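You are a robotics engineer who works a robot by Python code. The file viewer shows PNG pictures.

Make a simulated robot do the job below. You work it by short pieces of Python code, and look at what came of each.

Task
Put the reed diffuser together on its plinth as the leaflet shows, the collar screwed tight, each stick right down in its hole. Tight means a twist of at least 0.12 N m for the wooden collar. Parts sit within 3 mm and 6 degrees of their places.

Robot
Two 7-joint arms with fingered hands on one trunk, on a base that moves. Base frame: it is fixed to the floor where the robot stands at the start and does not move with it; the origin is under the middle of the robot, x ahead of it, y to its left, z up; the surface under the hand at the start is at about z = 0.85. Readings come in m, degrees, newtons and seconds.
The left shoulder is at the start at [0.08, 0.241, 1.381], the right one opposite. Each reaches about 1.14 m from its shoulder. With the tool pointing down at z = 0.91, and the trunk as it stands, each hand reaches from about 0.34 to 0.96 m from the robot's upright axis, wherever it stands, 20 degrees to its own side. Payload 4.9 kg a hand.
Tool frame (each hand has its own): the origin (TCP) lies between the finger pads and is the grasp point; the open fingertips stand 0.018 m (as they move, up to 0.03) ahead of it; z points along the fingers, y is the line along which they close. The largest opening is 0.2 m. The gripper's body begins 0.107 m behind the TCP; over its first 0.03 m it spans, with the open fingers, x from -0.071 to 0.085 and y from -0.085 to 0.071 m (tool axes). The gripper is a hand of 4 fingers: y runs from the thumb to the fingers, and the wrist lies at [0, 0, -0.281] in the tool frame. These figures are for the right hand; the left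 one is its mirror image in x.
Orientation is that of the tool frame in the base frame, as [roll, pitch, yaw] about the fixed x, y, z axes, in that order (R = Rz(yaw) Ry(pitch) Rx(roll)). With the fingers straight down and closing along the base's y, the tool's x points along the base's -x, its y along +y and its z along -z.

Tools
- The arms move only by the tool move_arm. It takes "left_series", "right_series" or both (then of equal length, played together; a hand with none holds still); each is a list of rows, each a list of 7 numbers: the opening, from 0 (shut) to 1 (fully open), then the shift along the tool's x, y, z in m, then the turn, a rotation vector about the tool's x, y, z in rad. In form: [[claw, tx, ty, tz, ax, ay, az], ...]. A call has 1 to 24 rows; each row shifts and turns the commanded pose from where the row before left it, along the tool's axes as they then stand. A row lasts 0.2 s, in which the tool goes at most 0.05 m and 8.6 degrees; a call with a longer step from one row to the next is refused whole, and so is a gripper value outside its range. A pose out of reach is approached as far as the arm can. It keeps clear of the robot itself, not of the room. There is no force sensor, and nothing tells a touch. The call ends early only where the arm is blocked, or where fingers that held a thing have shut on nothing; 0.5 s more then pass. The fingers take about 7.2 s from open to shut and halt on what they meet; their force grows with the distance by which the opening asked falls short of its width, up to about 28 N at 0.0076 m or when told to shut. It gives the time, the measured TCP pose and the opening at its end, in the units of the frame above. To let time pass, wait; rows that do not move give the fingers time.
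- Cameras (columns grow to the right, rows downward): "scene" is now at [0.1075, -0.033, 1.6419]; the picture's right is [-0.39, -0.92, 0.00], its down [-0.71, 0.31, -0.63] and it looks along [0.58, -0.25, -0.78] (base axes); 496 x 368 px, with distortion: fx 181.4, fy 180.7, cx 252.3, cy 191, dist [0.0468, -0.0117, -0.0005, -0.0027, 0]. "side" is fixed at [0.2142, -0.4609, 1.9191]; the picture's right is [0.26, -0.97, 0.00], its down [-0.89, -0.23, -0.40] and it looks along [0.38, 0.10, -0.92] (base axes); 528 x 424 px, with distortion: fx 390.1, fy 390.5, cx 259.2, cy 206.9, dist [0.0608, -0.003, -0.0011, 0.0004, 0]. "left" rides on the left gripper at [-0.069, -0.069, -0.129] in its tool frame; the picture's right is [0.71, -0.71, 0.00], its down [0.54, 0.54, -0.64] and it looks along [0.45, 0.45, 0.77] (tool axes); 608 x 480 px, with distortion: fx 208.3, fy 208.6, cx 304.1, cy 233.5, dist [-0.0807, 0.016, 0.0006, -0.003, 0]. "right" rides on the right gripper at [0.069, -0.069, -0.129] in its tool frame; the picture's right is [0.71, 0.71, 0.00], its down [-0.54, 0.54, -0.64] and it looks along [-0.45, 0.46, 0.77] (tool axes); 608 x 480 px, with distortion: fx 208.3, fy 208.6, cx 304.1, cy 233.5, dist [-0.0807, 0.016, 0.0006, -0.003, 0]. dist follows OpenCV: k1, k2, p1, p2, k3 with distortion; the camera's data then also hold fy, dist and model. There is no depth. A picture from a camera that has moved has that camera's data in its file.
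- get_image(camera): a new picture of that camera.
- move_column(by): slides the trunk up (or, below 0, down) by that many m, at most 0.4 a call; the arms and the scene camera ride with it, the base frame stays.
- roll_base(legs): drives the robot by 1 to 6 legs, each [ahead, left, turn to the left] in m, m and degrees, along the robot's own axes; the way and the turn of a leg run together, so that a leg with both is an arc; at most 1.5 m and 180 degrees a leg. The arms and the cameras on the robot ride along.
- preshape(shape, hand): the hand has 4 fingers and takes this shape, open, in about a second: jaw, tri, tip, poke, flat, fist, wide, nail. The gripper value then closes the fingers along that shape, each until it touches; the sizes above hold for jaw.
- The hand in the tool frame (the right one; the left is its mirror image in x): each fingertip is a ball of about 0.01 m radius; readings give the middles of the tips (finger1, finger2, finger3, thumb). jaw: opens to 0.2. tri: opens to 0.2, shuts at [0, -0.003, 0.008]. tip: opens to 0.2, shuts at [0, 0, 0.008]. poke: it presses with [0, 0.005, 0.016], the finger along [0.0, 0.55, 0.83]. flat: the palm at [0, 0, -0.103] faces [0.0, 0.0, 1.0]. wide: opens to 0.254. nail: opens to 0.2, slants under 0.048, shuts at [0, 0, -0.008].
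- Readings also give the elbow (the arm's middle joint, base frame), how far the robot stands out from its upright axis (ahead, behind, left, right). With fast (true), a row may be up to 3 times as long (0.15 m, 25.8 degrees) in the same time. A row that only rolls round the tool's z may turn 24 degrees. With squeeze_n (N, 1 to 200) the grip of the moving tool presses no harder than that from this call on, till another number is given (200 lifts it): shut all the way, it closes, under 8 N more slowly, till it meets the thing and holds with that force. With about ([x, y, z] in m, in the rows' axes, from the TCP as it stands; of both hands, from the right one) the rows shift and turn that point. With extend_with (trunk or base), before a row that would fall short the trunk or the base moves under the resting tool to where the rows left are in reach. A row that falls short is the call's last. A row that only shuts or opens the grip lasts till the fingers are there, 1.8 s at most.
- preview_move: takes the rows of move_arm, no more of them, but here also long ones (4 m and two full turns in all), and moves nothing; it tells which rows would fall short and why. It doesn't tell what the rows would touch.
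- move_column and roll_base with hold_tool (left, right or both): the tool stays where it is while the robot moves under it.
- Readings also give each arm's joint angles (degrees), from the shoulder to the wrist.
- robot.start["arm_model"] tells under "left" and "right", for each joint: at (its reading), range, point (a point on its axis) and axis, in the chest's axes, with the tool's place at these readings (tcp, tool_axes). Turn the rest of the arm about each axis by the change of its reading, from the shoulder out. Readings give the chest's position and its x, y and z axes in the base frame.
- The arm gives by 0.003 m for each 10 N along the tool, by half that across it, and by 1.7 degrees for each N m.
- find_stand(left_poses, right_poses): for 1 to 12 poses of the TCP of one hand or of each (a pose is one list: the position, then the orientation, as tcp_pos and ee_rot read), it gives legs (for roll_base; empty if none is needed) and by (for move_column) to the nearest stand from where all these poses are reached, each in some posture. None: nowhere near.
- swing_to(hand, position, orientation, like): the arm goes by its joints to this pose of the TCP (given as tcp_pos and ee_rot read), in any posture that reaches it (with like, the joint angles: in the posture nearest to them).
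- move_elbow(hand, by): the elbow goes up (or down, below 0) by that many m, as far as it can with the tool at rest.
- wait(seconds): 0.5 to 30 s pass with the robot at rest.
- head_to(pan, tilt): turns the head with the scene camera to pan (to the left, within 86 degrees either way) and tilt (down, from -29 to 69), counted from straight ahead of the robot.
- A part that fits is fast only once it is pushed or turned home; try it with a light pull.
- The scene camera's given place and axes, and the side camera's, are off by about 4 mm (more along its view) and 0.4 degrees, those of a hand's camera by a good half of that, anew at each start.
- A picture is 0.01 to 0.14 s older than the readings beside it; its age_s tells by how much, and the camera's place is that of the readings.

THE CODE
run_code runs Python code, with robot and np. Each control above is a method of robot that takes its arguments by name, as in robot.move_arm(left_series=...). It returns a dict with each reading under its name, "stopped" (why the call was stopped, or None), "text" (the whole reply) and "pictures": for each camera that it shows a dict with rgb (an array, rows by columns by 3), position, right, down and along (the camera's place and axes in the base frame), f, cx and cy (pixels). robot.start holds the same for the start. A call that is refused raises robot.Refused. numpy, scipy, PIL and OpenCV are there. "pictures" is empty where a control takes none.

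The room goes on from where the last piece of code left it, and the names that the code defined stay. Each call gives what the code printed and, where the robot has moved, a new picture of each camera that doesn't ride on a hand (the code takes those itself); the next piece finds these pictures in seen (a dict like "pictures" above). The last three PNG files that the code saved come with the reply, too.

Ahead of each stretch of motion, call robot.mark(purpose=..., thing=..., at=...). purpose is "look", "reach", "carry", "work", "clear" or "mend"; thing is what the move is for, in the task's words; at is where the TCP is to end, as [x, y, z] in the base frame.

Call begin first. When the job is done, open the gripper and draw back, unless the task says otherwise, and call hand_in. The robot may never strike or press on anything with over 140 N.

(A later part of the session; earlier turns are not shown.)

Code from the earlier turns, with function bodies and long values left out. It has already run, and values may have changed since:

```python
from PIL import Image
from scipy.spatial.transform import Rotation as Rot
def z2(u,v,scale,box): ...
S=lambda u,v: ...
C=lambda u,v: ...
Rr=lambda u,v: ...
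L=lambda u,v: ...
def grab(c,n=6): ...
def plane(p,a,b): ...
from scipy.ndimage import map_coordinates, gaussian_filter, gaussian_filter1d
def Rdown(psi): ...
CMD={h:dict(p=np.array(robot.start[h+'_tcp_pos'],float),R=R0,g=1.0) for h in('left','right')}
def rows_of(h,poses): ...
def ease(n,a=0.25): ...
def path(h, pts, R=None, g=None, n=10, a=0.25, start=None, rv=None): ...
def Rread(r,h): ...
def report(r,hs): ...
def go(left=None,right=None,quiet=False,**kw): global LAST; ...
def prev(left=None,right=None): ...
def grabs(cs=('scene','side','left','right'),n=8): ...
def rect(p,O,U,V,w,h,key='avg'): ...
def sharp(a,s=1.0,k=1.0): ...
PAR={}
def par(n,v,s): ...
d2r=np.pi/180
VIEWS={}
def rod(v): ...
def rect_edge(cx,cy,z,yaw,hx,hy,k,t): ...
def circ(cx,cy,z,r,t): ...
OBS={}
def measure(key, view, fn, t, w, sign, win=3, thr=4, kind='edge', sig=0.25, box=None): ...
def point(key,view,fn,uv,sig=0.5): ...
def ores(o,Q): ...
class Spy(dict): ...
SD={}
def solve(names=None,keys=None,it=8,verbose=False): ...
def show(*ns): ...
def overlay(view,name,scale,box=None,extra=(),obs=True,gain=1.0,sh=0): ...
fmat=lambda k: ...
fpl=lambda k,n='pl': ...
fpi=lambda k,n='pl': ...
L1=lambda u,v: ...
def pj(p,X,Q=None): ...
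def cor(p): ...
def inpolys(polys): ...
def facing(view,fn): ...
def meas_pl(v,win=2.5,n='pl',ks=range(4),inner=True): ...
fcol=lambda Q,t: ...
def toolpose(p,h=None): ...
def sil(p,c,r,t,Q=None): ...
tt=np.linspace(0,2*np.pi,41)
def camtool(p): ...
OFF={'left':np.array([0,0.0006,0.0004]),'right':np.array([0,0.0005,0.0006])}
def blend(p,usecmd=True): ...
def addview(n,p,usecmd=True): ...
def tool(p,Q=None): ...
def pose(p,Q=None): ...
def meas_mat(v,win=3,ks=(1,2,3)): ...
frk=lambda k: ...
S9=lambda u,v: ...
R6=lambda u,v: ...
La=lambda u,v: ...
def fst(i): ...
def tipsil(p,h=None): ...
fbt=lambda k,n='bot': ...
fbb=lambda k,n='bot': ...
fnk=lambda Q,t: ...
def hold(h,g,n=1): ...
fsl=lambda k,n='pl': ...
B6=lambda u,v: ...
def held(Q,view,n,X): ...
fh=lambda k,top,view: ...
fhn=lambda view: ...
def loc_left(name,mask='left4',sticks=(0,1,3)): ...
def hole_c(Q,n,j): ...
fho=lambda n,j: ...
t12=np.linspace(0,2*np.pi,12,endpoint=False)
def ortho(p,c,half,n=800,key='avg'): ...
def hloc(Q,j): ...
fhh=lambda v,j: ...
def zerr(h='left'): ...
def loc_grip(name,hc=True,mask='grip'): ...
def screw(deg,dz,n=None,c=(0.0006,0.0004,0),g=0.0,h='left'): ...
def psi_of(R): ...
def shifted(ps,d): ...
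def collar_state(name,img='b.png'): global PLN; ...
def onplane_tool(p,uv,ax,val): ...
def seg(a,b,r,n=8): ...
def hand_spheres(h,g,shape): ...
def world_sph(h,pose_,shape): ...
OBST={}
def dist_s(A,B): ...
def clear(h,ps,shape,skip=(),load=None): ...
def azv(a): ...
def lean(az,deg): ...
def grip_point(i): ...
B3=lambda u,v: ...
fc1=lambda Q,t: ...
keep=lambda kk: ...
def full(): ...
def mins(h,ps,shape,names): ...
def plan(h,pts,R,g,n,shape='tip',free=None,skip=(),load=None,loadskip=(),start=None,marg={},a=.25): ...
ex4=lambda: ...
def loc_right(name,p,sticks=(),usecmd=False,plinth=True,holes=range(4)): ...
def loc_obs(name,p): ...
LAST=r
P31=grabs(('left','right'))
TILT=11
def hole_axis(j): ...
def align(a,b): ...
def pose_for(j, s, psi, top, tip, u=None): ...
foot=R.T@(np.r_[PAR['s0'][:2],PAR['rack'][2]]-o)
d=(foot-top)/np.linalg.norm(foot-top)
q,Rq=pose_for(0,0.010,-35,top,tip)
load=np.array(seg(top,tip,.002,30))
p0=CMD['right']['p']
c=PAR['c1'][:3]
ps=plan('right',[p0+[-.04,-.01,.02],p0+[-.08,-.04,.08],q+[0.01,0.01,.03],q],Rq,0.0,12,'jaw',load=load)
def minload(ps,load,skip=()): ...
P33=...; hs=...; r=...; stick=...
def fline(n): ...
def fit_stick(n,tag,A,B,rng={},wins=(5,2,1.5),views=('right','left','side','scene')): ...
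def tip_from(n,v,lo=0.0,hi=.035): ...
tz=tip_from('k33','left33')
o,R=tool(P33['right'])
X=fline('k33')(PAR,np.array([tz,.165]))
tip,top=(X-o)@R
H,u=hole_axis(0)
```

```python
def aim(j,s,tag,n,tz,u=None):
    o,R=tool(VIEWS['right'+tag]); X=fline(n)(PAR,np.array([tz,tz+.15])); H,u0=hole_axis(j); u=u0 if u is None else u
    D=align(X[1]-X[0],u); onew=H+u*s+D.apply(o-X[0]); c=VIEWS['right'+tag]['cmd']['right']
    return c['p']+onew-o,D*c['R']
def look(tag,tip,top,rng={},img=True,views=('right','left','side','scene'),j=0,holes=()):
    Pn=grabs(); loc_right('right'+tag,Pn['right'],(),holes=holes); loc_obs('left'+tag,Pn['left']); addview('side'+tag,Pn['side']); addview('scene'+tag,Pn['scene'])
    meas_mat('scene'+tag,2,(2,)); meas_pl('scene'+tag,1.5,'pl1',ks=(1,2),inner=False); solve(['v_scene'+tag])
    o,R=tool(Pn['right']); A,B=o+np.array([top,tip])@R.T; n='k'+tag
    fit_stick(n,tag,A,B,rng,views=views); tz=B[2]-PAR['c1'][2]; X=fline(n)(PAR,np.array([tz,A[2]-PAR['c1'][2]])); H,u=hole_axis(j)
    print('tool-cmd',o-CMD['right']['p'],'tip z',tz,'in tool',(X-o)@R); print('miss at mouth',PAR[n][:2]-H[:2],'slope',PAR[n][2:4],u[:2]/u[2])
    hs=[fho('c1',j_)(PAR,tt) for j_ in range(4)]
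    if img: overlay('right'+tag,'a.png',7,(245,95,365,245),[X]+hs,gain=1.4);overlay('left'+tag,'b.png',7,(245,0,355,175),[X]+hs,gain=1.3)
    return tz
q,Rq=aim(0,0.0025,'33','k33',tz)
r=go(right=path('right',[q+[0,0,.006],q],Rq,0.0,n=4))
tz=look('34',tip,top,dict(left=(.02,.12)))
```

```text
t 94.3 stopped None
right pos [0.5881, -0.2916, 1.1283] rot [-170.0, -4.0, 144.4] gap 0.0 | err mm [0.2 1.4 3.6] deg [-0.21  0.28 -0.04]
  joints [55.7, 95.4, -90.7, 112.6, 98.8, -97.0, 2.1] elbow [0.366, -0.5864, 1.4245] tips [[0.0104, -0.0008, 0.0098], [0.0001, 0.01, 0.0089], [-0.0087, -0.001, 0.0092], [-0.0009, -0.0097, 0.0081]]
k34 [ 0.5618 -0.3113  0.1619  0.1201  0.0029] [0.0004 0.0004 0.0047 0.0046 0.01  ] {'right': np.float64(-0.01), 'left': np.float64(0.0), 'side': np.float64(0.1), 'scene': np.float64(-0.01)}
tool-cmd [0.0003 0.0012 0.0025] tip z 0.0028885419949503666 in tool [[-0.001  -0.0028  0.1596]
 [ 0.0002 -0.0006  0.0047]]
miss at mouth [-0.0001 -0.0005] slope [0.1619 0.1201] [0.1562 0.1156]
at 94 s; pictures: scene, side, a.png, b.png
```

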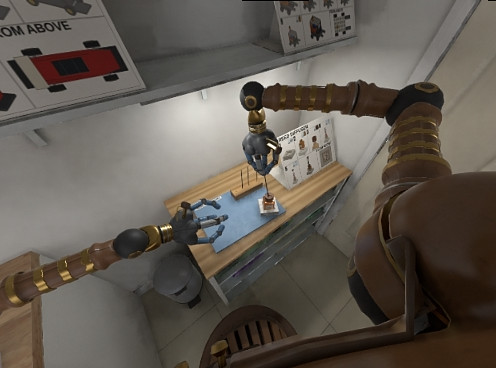

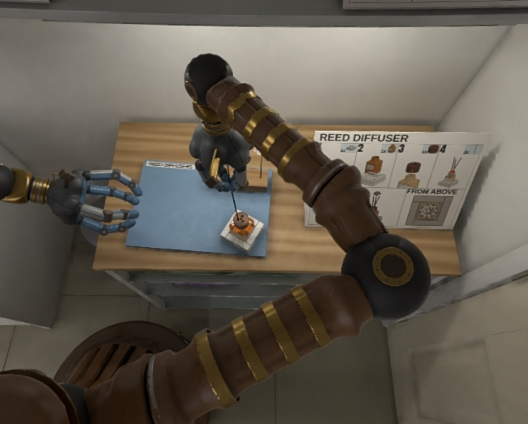

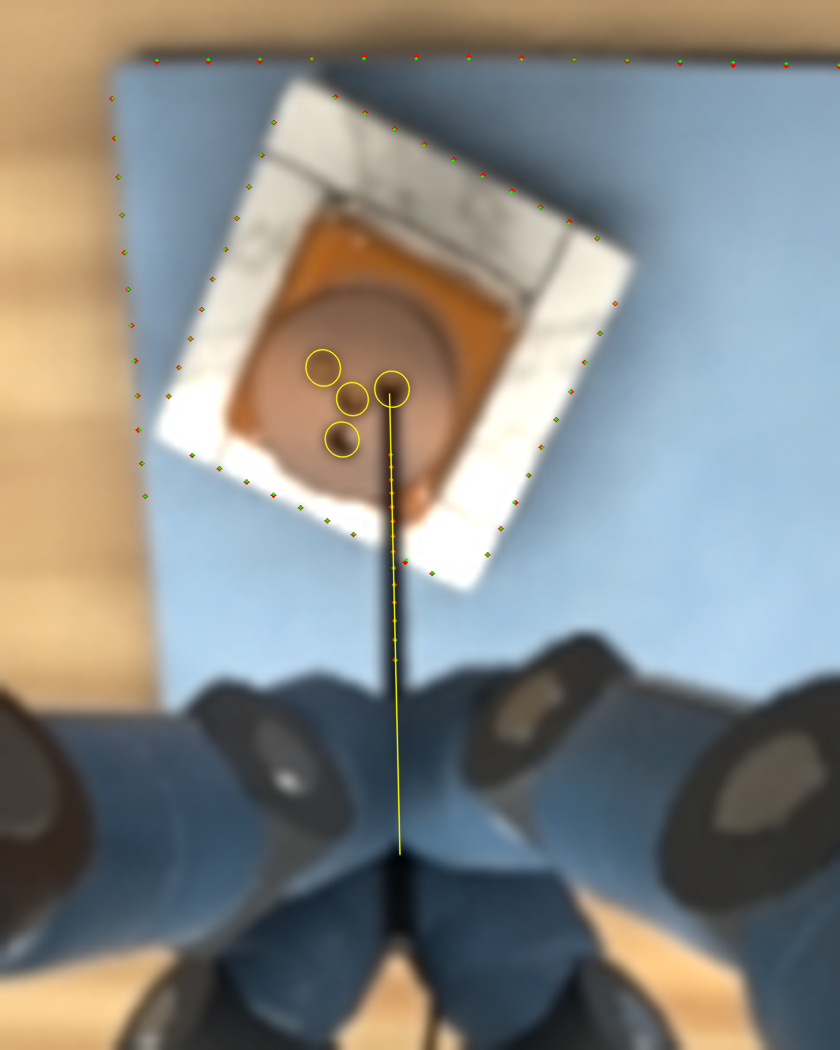

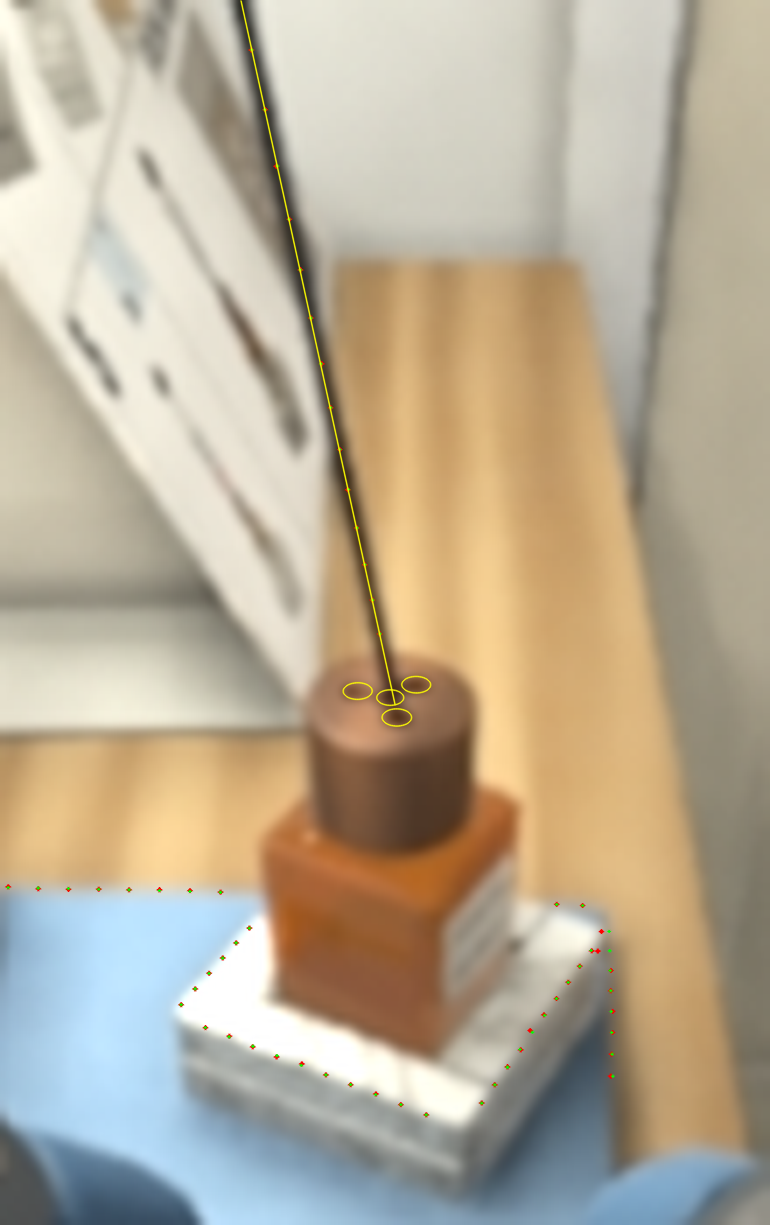

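```python
q0,Rq=aim(0,0.0,'34','k34',tz); q,_=aim(0,-0.03,'34','k34',tz)
ps=[(q0,Rq,0.0)]; ps+=path('right',[q],None,0.0,n=6,start=ps[0])
r=go(right=ps)
tz=look('35',tip,top,dict(left=(.02,.10),right=(.02,.085),side=(.03,.08),scene=(.03,.08)))
```

```text
t 96.1 stopped None
right pos [0.5822, -0.2965, 1.0932] rot [-170.6, -3.7, 144.6] gap 0.0 | err mm [0.2 0.5 0.6] deg [-0.15 -0.    0.12]
  joints [56.7, 93.5, -93.6, 114.0, 95.6, -94.5, 2.3] elbow [0.3598, -0.5893, 1.4077] tips [[0.0104, -0.0008, 0.0098], [0.0001, 0.01, 0.0089], [-0.0087, -0.001, 0.0092], [-0.0009, -0.0097, 0.0081]]
k35 [ 0.5622 -0.3109  0.1602  0.114  -0.0303] [0.0004 0.0003 0.006  0.0052 0.01  ] {'right': np.float64(0.01), 'left': np.float64(0.02), 'side': np.float64(0.01), 'scene': np.float64(-0.1)}
tool-cmd [0.0007 0.001  0.0017] tip z -0.030340146044087635 in tool [[-0.0001 -0.0036  0.1598]
 [-0.0001 -0.0006  0.0047]]
miss at mouth [ 0.0003 -0.0001] slope [0.1602 0.114 ] [0.1562 0.1156]
at 96 s; pictures: scene, side, a.png, b.png
```

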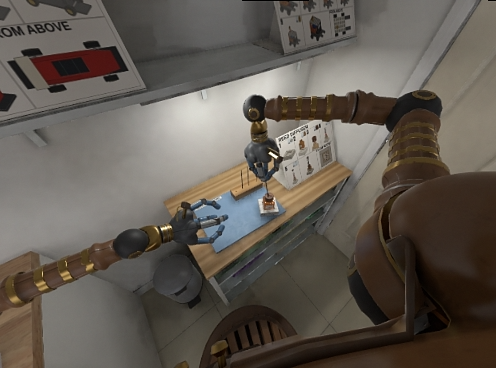

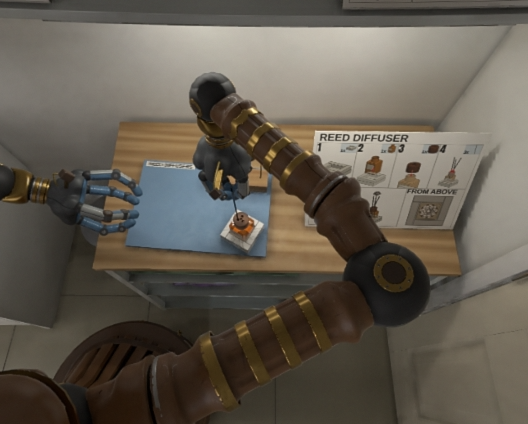

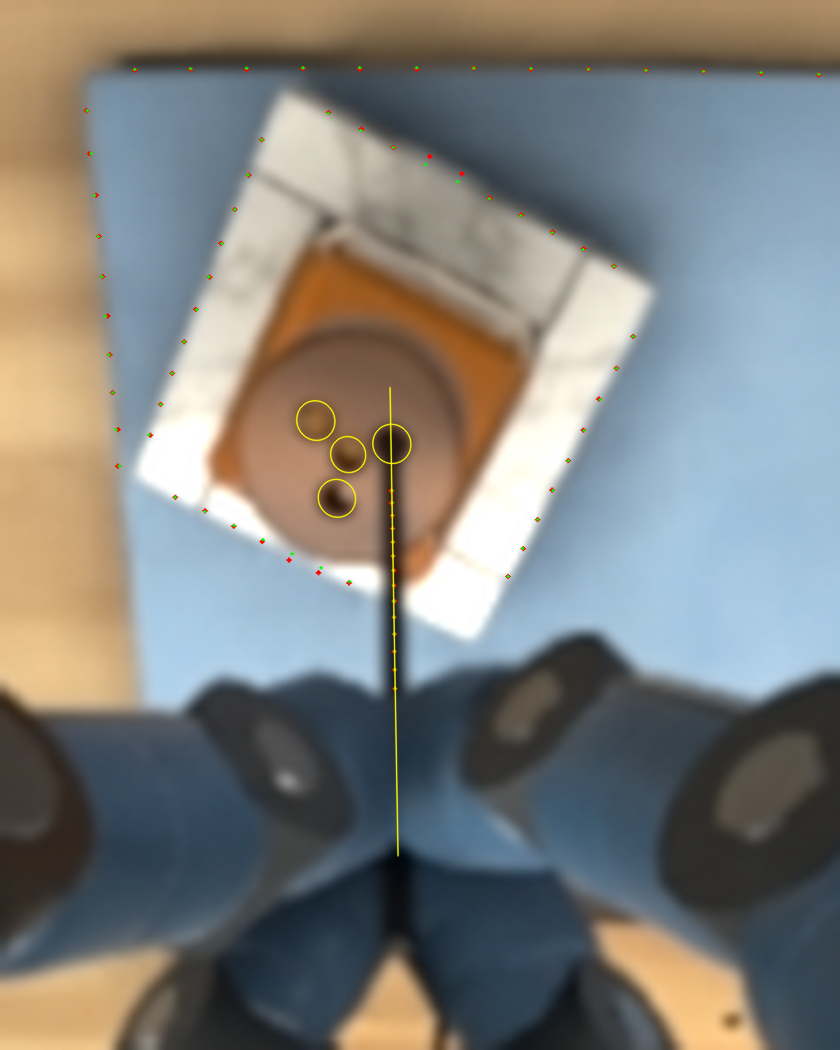

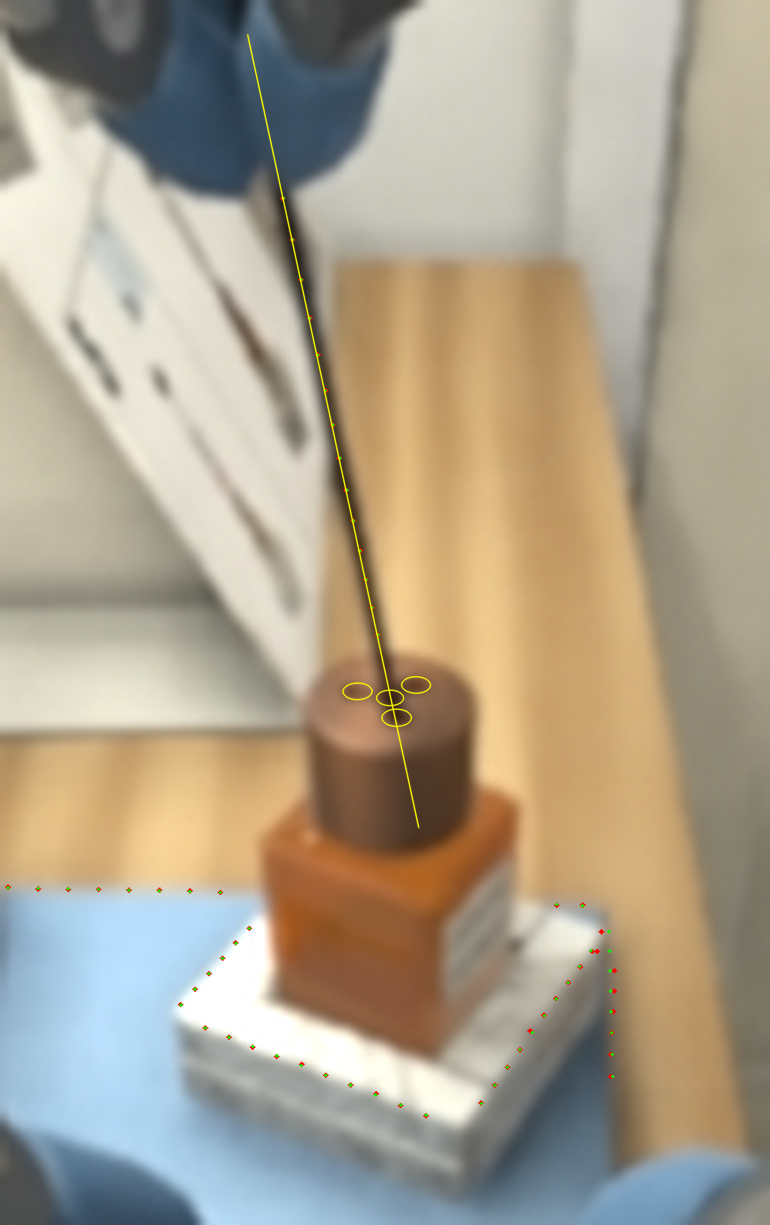

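```python
robot.mark(purpose="work",thing="first reed stick",at=[0.573,-0.302,1.038])
H,u=hole_axis(0)
r=go(right=path('right',[CMD['right']['p']-u*0.058],None,0.0,n=9))
tz=look('36',tip,top,dict(left=(.015,.045),right=(.012,.035),side=(.03,.04),scene=(.02,.04)),views=('right','left'))
```

```text
t 98.2 stopped None
right pos [0.5724, -0.302, 1.0387] rot [-170.7, -3.5, 144.5] gap 0.0 | err mm [-0.7  1.5  3. ] deg [-0.18 -0.22  0.01]
  joints [57.7, 90.2, -98.4, 114.9, 90.5, -91.4, 2.4] elbow [0.356, -0.5982, 1.3779] tips [[0.0104, -0.0008, 0.0098], [0.0001, 0.01, 0.0089], [-0.0087, -0.001, 0.0092], [-0.0009, -0.0097, 0.0081]]
k36 [ 0.5619 -0.3102  0.1549  0.1093 -0.0857] [0.0005 0.0004 0.0168 0.0156 0.01  ] {'right': np.float64(-0.0), 'left': np.float64(-0.01)}
tool-cmd [-0.0006  0.0018  0.0033] tip z -0.08569863493439156 in tool [[-0.0008 -0.0025  0.1596]
 [-0.0007 -0.0004  0.0047]]
miss at mouth [0.     0.0005] slope [0.1549 0.1093] [0.1562 0.1156]
at 98 s; pictures: scene, side, a.png, b.png
```

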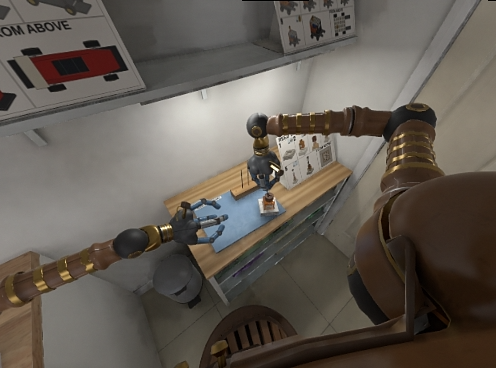

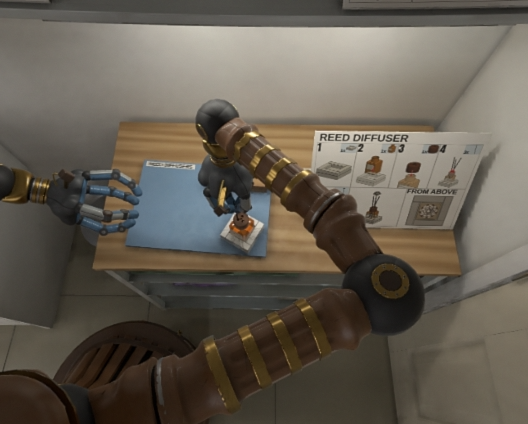

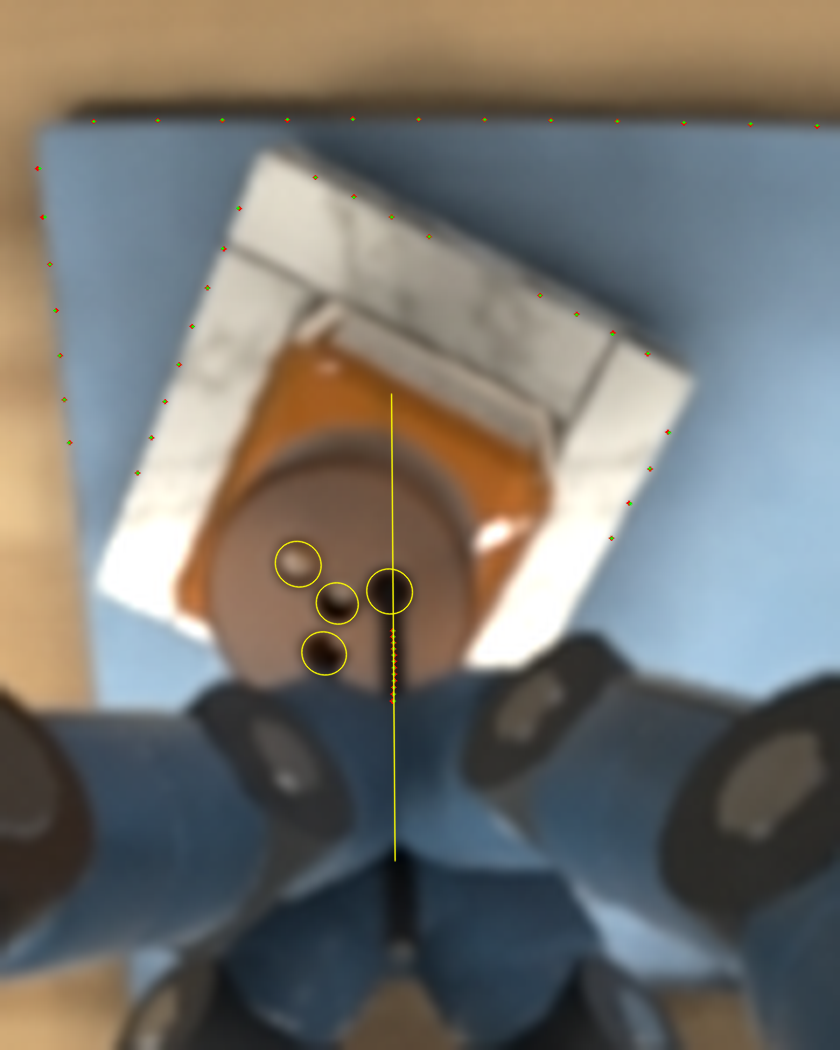

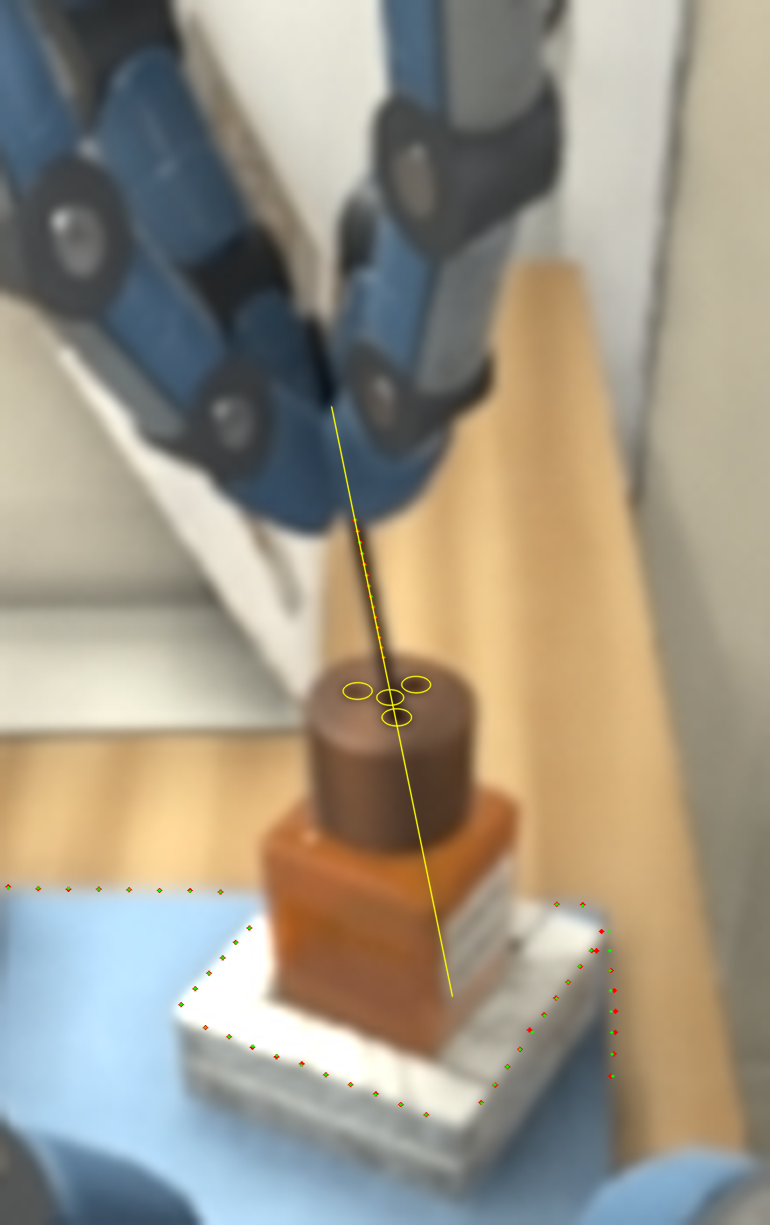

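```python
def top_prof(n,v,lo,hi):
    t=np.arange(lo,hi,.001); uv=pj(VIEWS[v],fline(n)(PAR,t)); I=VIEWS[v]['avg'].mean(2); y=map_coordinates(I,[uv[:,1],uv[:,0]],order=3)
    g=np.gradient(gaussian_filter1d(y,1)); i=np.argmax(g); print(v,'top at',round(t[i],4),dict(zip(np.round(t*1e3).astype(int).tolist(),y.round().astype(int).tolist())))
top_prof('k36','left36',.07,.09); top_prof('k36','right36',.07,.09)
r=go(right=path('right',[CMD['right']['p']-u*0.004],None,0.0,n=2))
tz=look('37',tip,top,dict(left=(.015,.043),right=(.012,.03)),views=('right','left'))
top_prof('k37','left37',.07,.09); top_prof('k37','right37',.07,.09)
```

```text
left36 top at 0.082 {70: 16, 71: 17, 72: 18, 73: 19, 74: 21, 75: 22, 76: 24, 77: 26, 78: 26, 79: 29, 80: 34, 81: 46, 82: 65, 83: 85, 84: 96, 85: 98, 86: 98, 87: 99, 88: 100, 89: 101}
right36 top at 0.081 {70: 10, 71: 11, 72: 12, 73: 13, 74: 14, 75: 15, 76: 16, 77: 17, 78: 17, 79: 19, 80: 24, 81: 35, 82: 44, 83: 45, 84: 42, 85: 40, 86: 41, 87: 47, 88: 51, 89: 53}
t 98.9 stopped None
right pos [0.5705, -0.3014, 1.0357] rot [-170.5, -3.5, 144.5] gap 0.0 | err mm [-2.   2.6  3.9] deg [-0.34 -0.11  0.02]
  joints [57.7, 90.0, -98.6, 114.9, 90.1, -91.3, 2.4] elbow [0.3544, -0.5949, 1.3719] tips [[0.0103, -0.0008, 0.0085], [0.0001, 0.01, 0.0089], [-0.0093, -0.0012, 0.0087], [-0.0009, -0.0097, 0.0081]]
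k37 [ 0.5618 -0.3099  0.1535  0.105  -0.0881] [0.0005 0.0004 0.0179 0.0169 0.01  ] {'right': np.float64(-0.0), 'left': np.float64(0.0)}
tool-cmd [-0.0003  0.0024  0.0048] tip z -0.08813852018745771 in tool [[-0.0003 -0.0021  0.1596]
 [-0.0007 -0.0008  0.0047]]
miss at mouth [-0.0001  0.0009] slope [0.1535 0.105 ] [0.1562 0.1156]
left37 top at 0.082 {70: 22, 71: 23, 72: 24, 73: 26, 74: 30, 75: 32, 76: 34, 77: 34, 78: 33, 79: 34, 80: 40, 81: 56, 82: 79, 83: 97, 84: 102, 85: 102, 86: 102, 87: 102, 88: 102, 89: 102}
right37 top at 0.086 {70: 17, 71: 18, 72: 19, 73: 20, 74: 21, 75: 22, 76: 23, 77: 24, 78: 23, 79: 23, 80: 25, 81: 28, 82: 33, 83: 37, 84: 36, 85: 38, 86: 45, 87: 52, 88: 55, 89: 56}
at 99 s; pictures: scene, side, a.png, b.png
```

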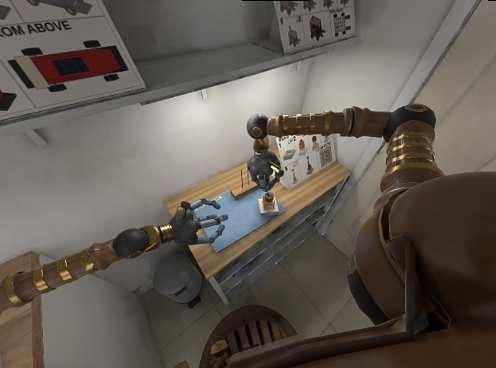

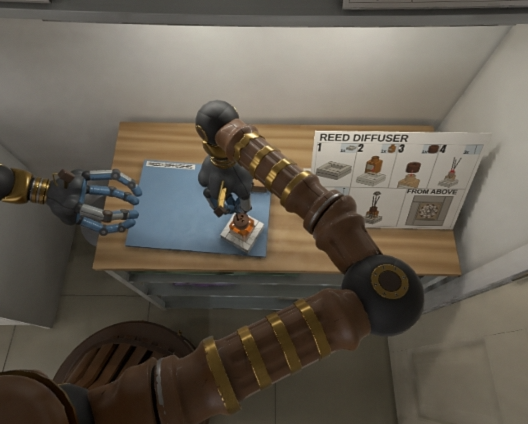

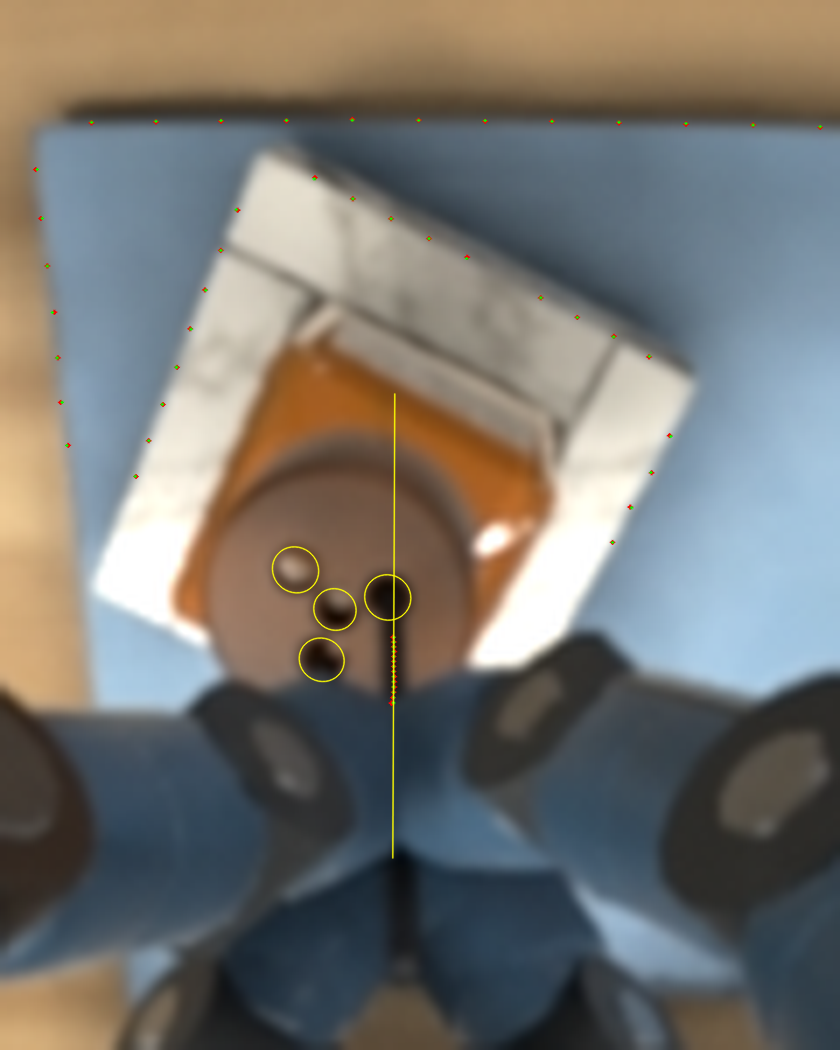

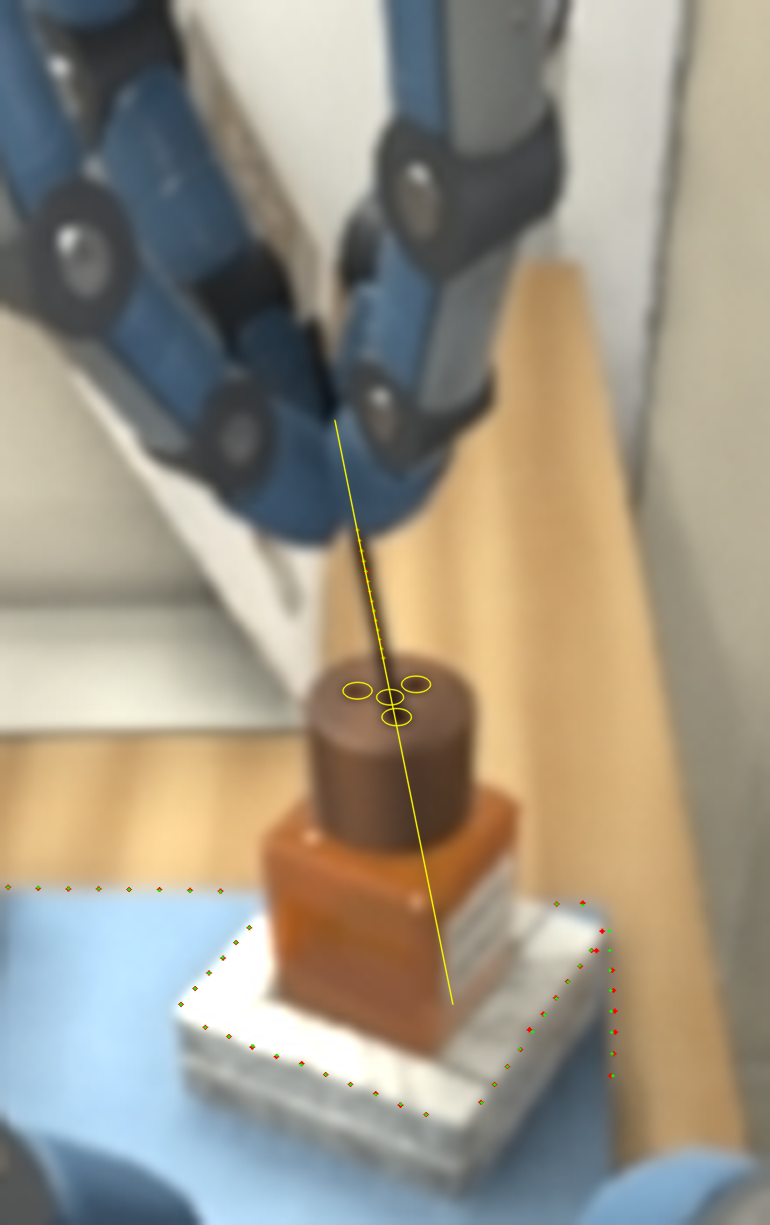

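```python
r=go(right=path('right',[CMD['right']['p']+u*0.0042],None,0.0,n=2))
tz=look('38',tip,top,dict(left=(.015,.043),right=(.012,.03)),views=('right','left'),img=False)
top_prof('k38','left38',.07,.09); top_prof('k38','right38',.07,.09)
```

```text
t 99.6 stopped None
right pos [0.5724, -0.3028, 1.0378] rot [-170.4, -3.7, 144.5] gap 0.0 | err mm [-0.8  0.7  1.9] deg [-0.31  0.11  0.03]
  joints [57.7, 90.0, -98.4, 115.0, 90.4, -91.5, 2.5] elbow [0.3544, -0.5949, 1.3719] tips [[0.01, -0.0013, 0.0085], [0.0001, 0.01, 0.0089], [-0.0092, -0.0007, 0.0102], [-0.0009, -0.0097, 0.0081]]
k38 [ 0.5613 -0.3101  0.1634  0.1011 -0.0869] [0.0005 0.0004 0.0179 0.0166 0.01  ] {'right': np.float64(0.01), 'left': np.float64(0.0)}
tool-cmd [-0.0004  0.0016  0.0019] tip z -0.08685865428035655 in tool [[ 0.0008 -0.0025  0.1597]
 [-0.0007 -0.001   0.0048]]
miss at mouth [-0.0005  0.0006] slope [0.1634 0.1011] [0.1562 0.1156]
left38 top at 0.082 {70: 18, 71: 20, 72: 21, 73: 22, 74: 24, 75: 28, 76: 30, 77: 30, 78: 30, 79: 31, 80: 35, 81: 50, 82: 72, 83: 91, 84: 98, 85: 98, 86: 99, 87: 99, 88: 100, 89: 100}
right38 top at 0.083 {70: 16, 71: 17, 72: 19, 73: 19, 74: 20, 75: 21, 76: 22, 77: 23, 78: 23, 79: 24, 80: 24, 81: 26, 82: 30, 83: 36, 84: 42, 85: 46, 86: 50, 87: 53, 88: 54, 89: 54}
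at 100 s; pictures: scene, side
```

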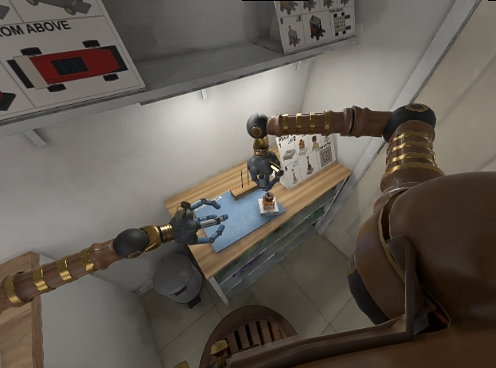

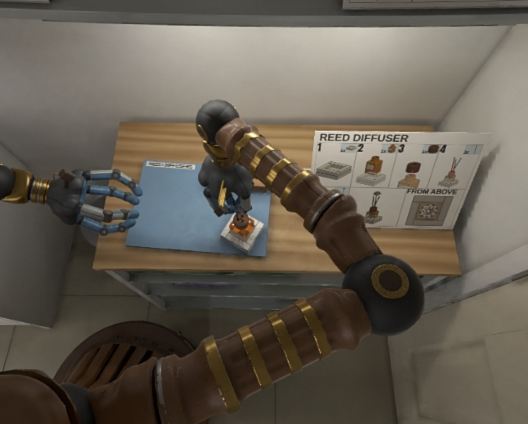

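```python
OFF['right']=np.array([-.0006,.002,.0025])
def release(u,thing,g=0.13,lift=0.04):
    p0=CMD['right']['p']-u*0.0007; R=CMD['right']['R']
    robot.mark(purpose="clear",thing=thing,at=list(map(float,p0+u*lift)))
    r=go(right=[(p0,R,0.0),(p0,R,g)],quiet=True); print(r['right_finger_gap'],r['right_fingertips'])
    return path('right',[p0+u*lift],None,g,n=3,a=0.0)
OBST['r0']=np.array(seg(*fline('k36')(PAR,np.array([0,.082])),.002,30))
def grasp_target(i): 
    g=grip_point(i); g[:2]=(g[:2]+PAR['s%d'%i][:2])/2; return g+[0,0,.008]-OFF['right']
tgt=grasp_target(1)
up=release(u,"first reed stick")
ps=plan('right',[up[-1][0]+u*.02,tgt+[-.03,0,.05],tgt+[0,0,.05],tgt],Rdown(-35),0.13,13,'jaw',start=up[-1],marg=dict(shelf=.028),a=.2)
clear('right',up+ps,'jaw'); r=prev(right=up+ps); print(np.array([x[0] for x in ps]))
if 'every row' in r['text'] and min(mins('right',up+ps,'jaw',OBST).values())>0.005 and LAST['right_finger_gap']>0.02:
    robot.mark(purpose="reach",thing="second reed stick",at=list(map(float,tgt+OFF['right'])))
    r=go(right=up+ps)
    P39=grabs(); loc_right('right39',P39['right'],(),holes=()); loc_obs('left39',P39['left']); addview('side39',P39['side']); addview('scene39',P39['scene'])
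    fit_stick('r0','39',*fline('k36')(PAR,np.array([.08,0])),dict(left=(.015,.075),side=(.025,.07),scene=(.03,.07)),views=('left','side','scene')); top_prof('r0','left39',.07,.09)
    overlay('right39','a.png',7,(225,135,385,285),[fst(i)(PAR,np.array([0,.1346])) for i in range(3)]+tipsil(P39['right']),gain=1.4);overlay('left39','b.png',7,(245,0,355,175),[fline('k36')(PAR,np.array([.08,0]))],gain=1.3)
```

```text
0.0269 [[0.0226, 0.0003, 0.0083], [0.0, 0.0231, 0.0084], [-0.0228, 0.0003, 0.0086], [-0.0001, -0.0224, 0.008]]
right  {'s1': (6.9, 12), 's2': (10.1, 13), 's3': (47.7, 15), 'flower': (23.8, 15), 'leaflet': (154.5, 15), 'shelf': (28.2, 9), 'bottle': (59.8, 0), 'lefthand': (147.1, 9), 'rack': (104.9, 15), 'r0': (9.1, 0)}
every row is in reach
right fingertips at the last pose, as now bent (base frame): [[0.694, -0.223, 1.019], [0.726, -0.218, 1.019], [0.732, -0.25, 1.019], [0.7, -0.255, 1.019]]
[[ 0.5817 -0.2982  1.0752]
 [ 0.5897 -0.295   1.0765]
 [ 0.6042 -0.2879  1.0768]
 [ 0.6211 -0.2785  1.0755]
 [ 0.6385 -0.2685  1.0735]
 [ 0.6553 -0.2589  1.0711]
 [ 0.671  -0.2503  1.0684]
 [ 0.6849 -0.2434  1.0649]
 [ 0.6964 -0.2386  1.0597]
 [ 0.7052 -0.2363  1.0515]
 [ 0.7108 -0.2365  1.0397]
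 [ 0.7129 -0.2377  1.0296]
 [ 0.7133 -0.2383  1.0256]]
t 104.6 stopped None
right pos [0.7127, -0.2372, 1.0255] rot [-179.7, -0.1, 144.9] gap 0.0269 | err mm [-0.6  1.1 -0.1] deg [-0.19  0.25 -0.1 ]
  joints [45.8, 87.1, -95.9, 97.1, 86.1, -84.6, -3.2] elbow [0.4186, -0.5317, 1.3486] tips [[0.0226, 0.0003, 0.0083], [0.0, 0.0231, 0.0084], [-0.0228, 0.0003, 0.0086], [-0.0001, -0.0224, 0.008]]
r0 [ 0.5621 -0.3104  0.1744  0.1455  0.    ] [0.0006 0.0012 0.0115 0.0229 0.01  ] {'left': np.float64(-0.01), 'side': np.float64(0.02), 'scene': np.float64(-0.09)}
left39 top at 0.081 {70: 52, 71: 53, 72: 50, 73: 46, 74: 46, 75: 48, 76: 48, 77: 46, 78: 44, 79: 45, 80: 59, 81: 91, 82: 125, 83: 139, 84: 136, 85: 128, 86: 121, 87: 116, 88: 112, 89: 106}
at 105 s; pictures: scene, side, a.png, b.png
```

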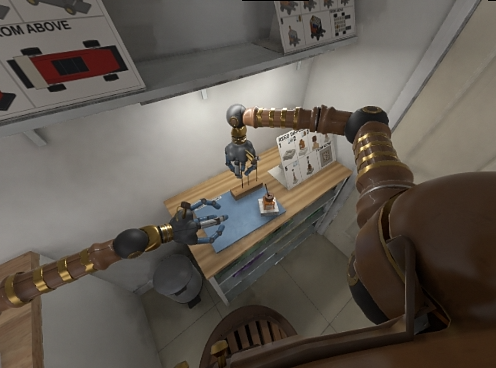

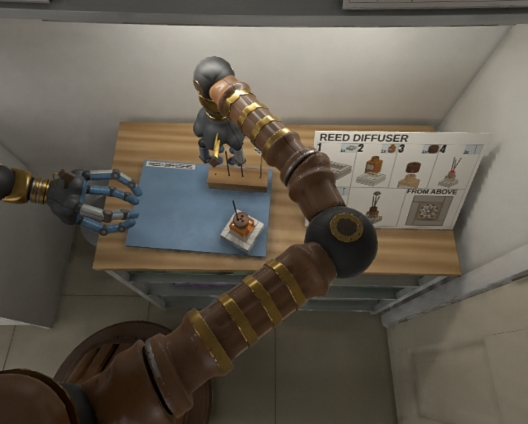

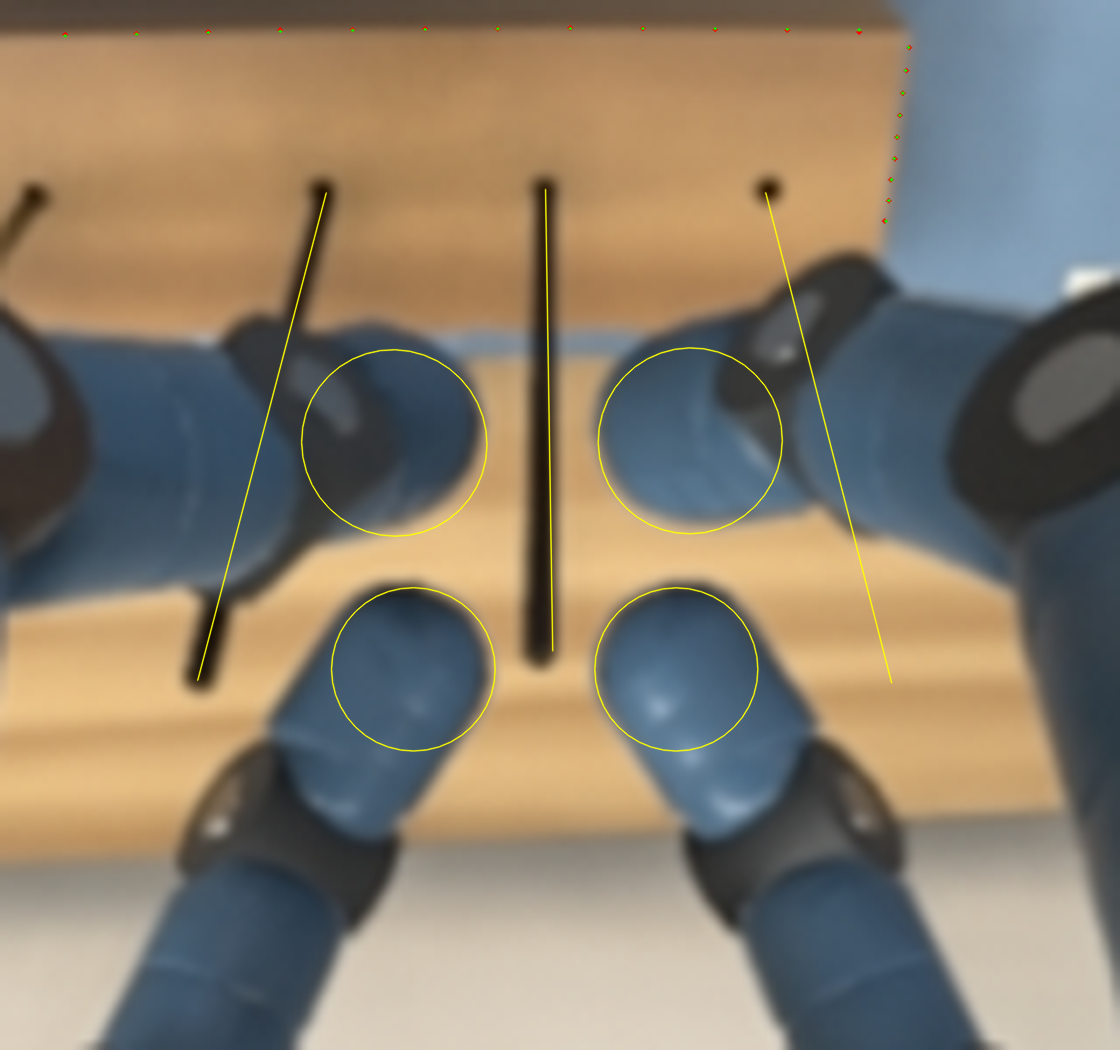

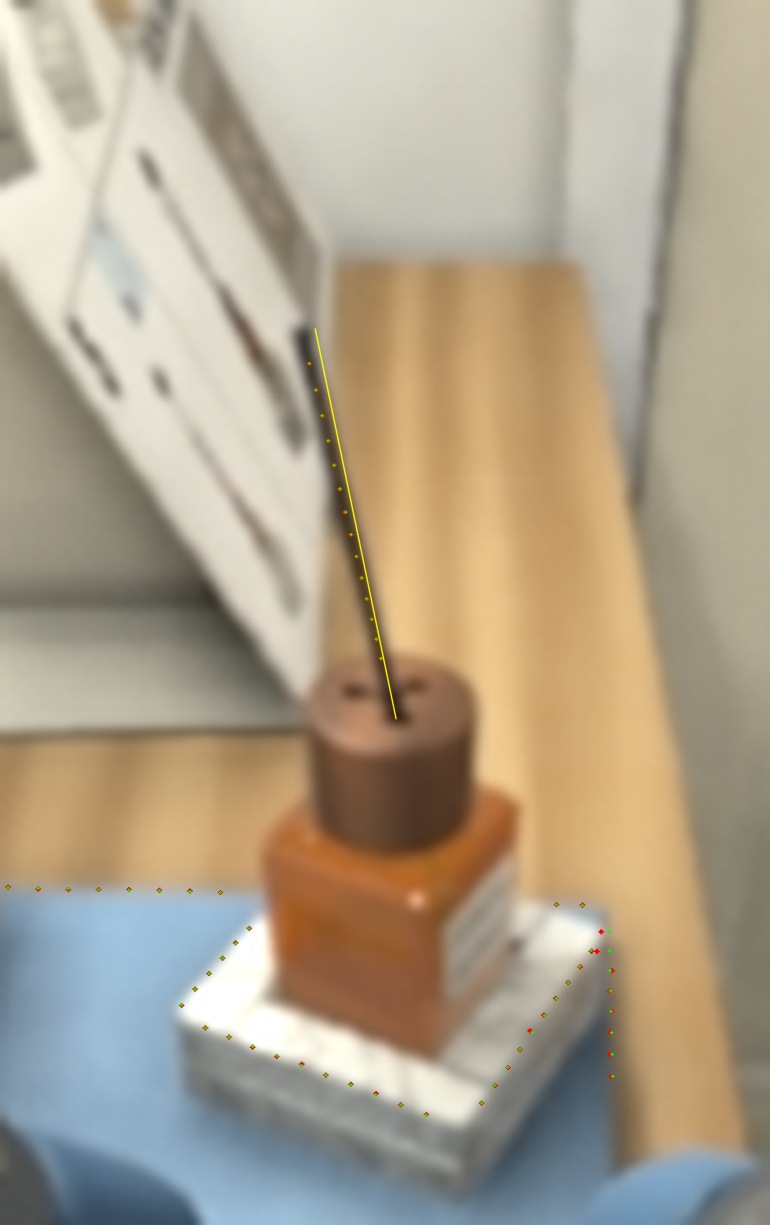

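```python
TILT=11.8
OBST['r0']=np.array(seg(*fline('r0')(PAR,np.array([0,.082])),.002,30))
def pick(i,thing,dest,dz=0.0):
    q=CMD['right']['p']+[0,0,dz]; R=CMD['right']['R']
    r=go(right=([(q,R,CMD['right']['g'])] if dz else [])+[(q,R,0.0)],squeeze_n=3,quiet=True); print(r['right_finger_gap'],r['right_fingertips'])
    p=grabs(('right',))['right']; loc_right('rightg%d'%i,p,(),holes=()); o,Rm=tool(p)
    a=overlay(p,None,5,(235,125,375,275),obs=False,gain=1.5)
    robot.mark(purpose="carry",thing=thing,at=list(map(float,dest)))
    r=go(right=path('right',[q+[0,0,.044]],None,0.0,n=5),quiet=True); print(r['right_tcp_pos'])
    b=overlay(dict(grab('right',4),cam='right'),None,5,(235,125,375,275),obs=False,gain=1.5); Image.fromarray(np.hstack([a,b])).save('c.png')
    top=np.array([0,-.0005,o[2]-PAR['s%d'%i][4]]); foot=Rm.T@(np.r_[PAR['s%d'%i][:2],PAR['rack'][2]]-o); d=(foot-top)/np.linalg.norm(foot-top)
    OBST.pop('s%d'%i); return top,top+d*0.169
def carry(j,psi,top,tip,via,s=0.012,n=12):
    q,Rq=pose_for(j,s,psi,top,tip); load=np.array(seg(top,tip,.002,40)); p0=CMD['right']['p']
    ps=plan('right',[p0+[-.04,-.01,.02],p0+[-.08,-.03,.08],q+np.array(via),q],Rq,0.0,n,'jaw',load=load)
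    clear('right',ps,'jaw'); clear('right',ps,'jaw',load=load); r=prev(right=ps)
    qe,_=pose_for(j,-.09,psi,top,tip); clear('right',[(qe+OFF['right'],Rq,g) for g in(0,.05,.1,.13)],'jaw',skip=[k for k in OBST if k not in('r0','r1','r2')])
    return ps,('every row' in r['text'] and min(mins('right',ps,'jaw',OBST).values())>0.012 and minload(ps,load)>0.003)
H,u=hole_axis(2)
top,tip=pick(1,"second reed stick",H+u*.072,0.001); print(top,tip)
ps,ok=carry(2,-40,top,tip,[.03,0,.03]); print(ok)
```

```text
0.0 [[0.009, 0.0001, 0.0092], [-0.0006, 0.009, 0.0092], [-0.0097, -0.0002, 0.0083], [-0.0001, -0.0093, 0.0076]]
[0.7133, -0.2372, 1.0729]
[ 0.     -0.0005 -0.0082] [-0.0003  0.0009  0.1608]
right  {'s2': (24.5, 0), 's3': (60.7, 1), 'flower': (35.0, 2), 'leaflet': (141.9, 6), 'shelf': (19.4, 1), 'bottle': (132.1, 3), 'lefthand': (169.4, 0), 'rack': (150.9, 0), 'r0': (66.6, 6)}
right load {'s2': (29.9, 0), 's3': (83.5, 2), 'flower': (61.5, 2), 'leaflet': (186.4, 9), 'shelf': (299.2, 7), 'bottle': (7.7, 9), 'lefthand': (221.6, 3), 'rack': (8.3, 0), 'r0': (13.9, 11)}
every row is in reach
right fingertips at the last pose, as now bent (base frame): [[0.571, -0.346, 1.129], [0.583, -0.345, 1.129], [0.586, -0.359, 1.126], [0.571, -0.36, 1.127]]
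right  {'r0': (8.0, 3)}
True
at 108 s; pictures: scene, side, c.png
```

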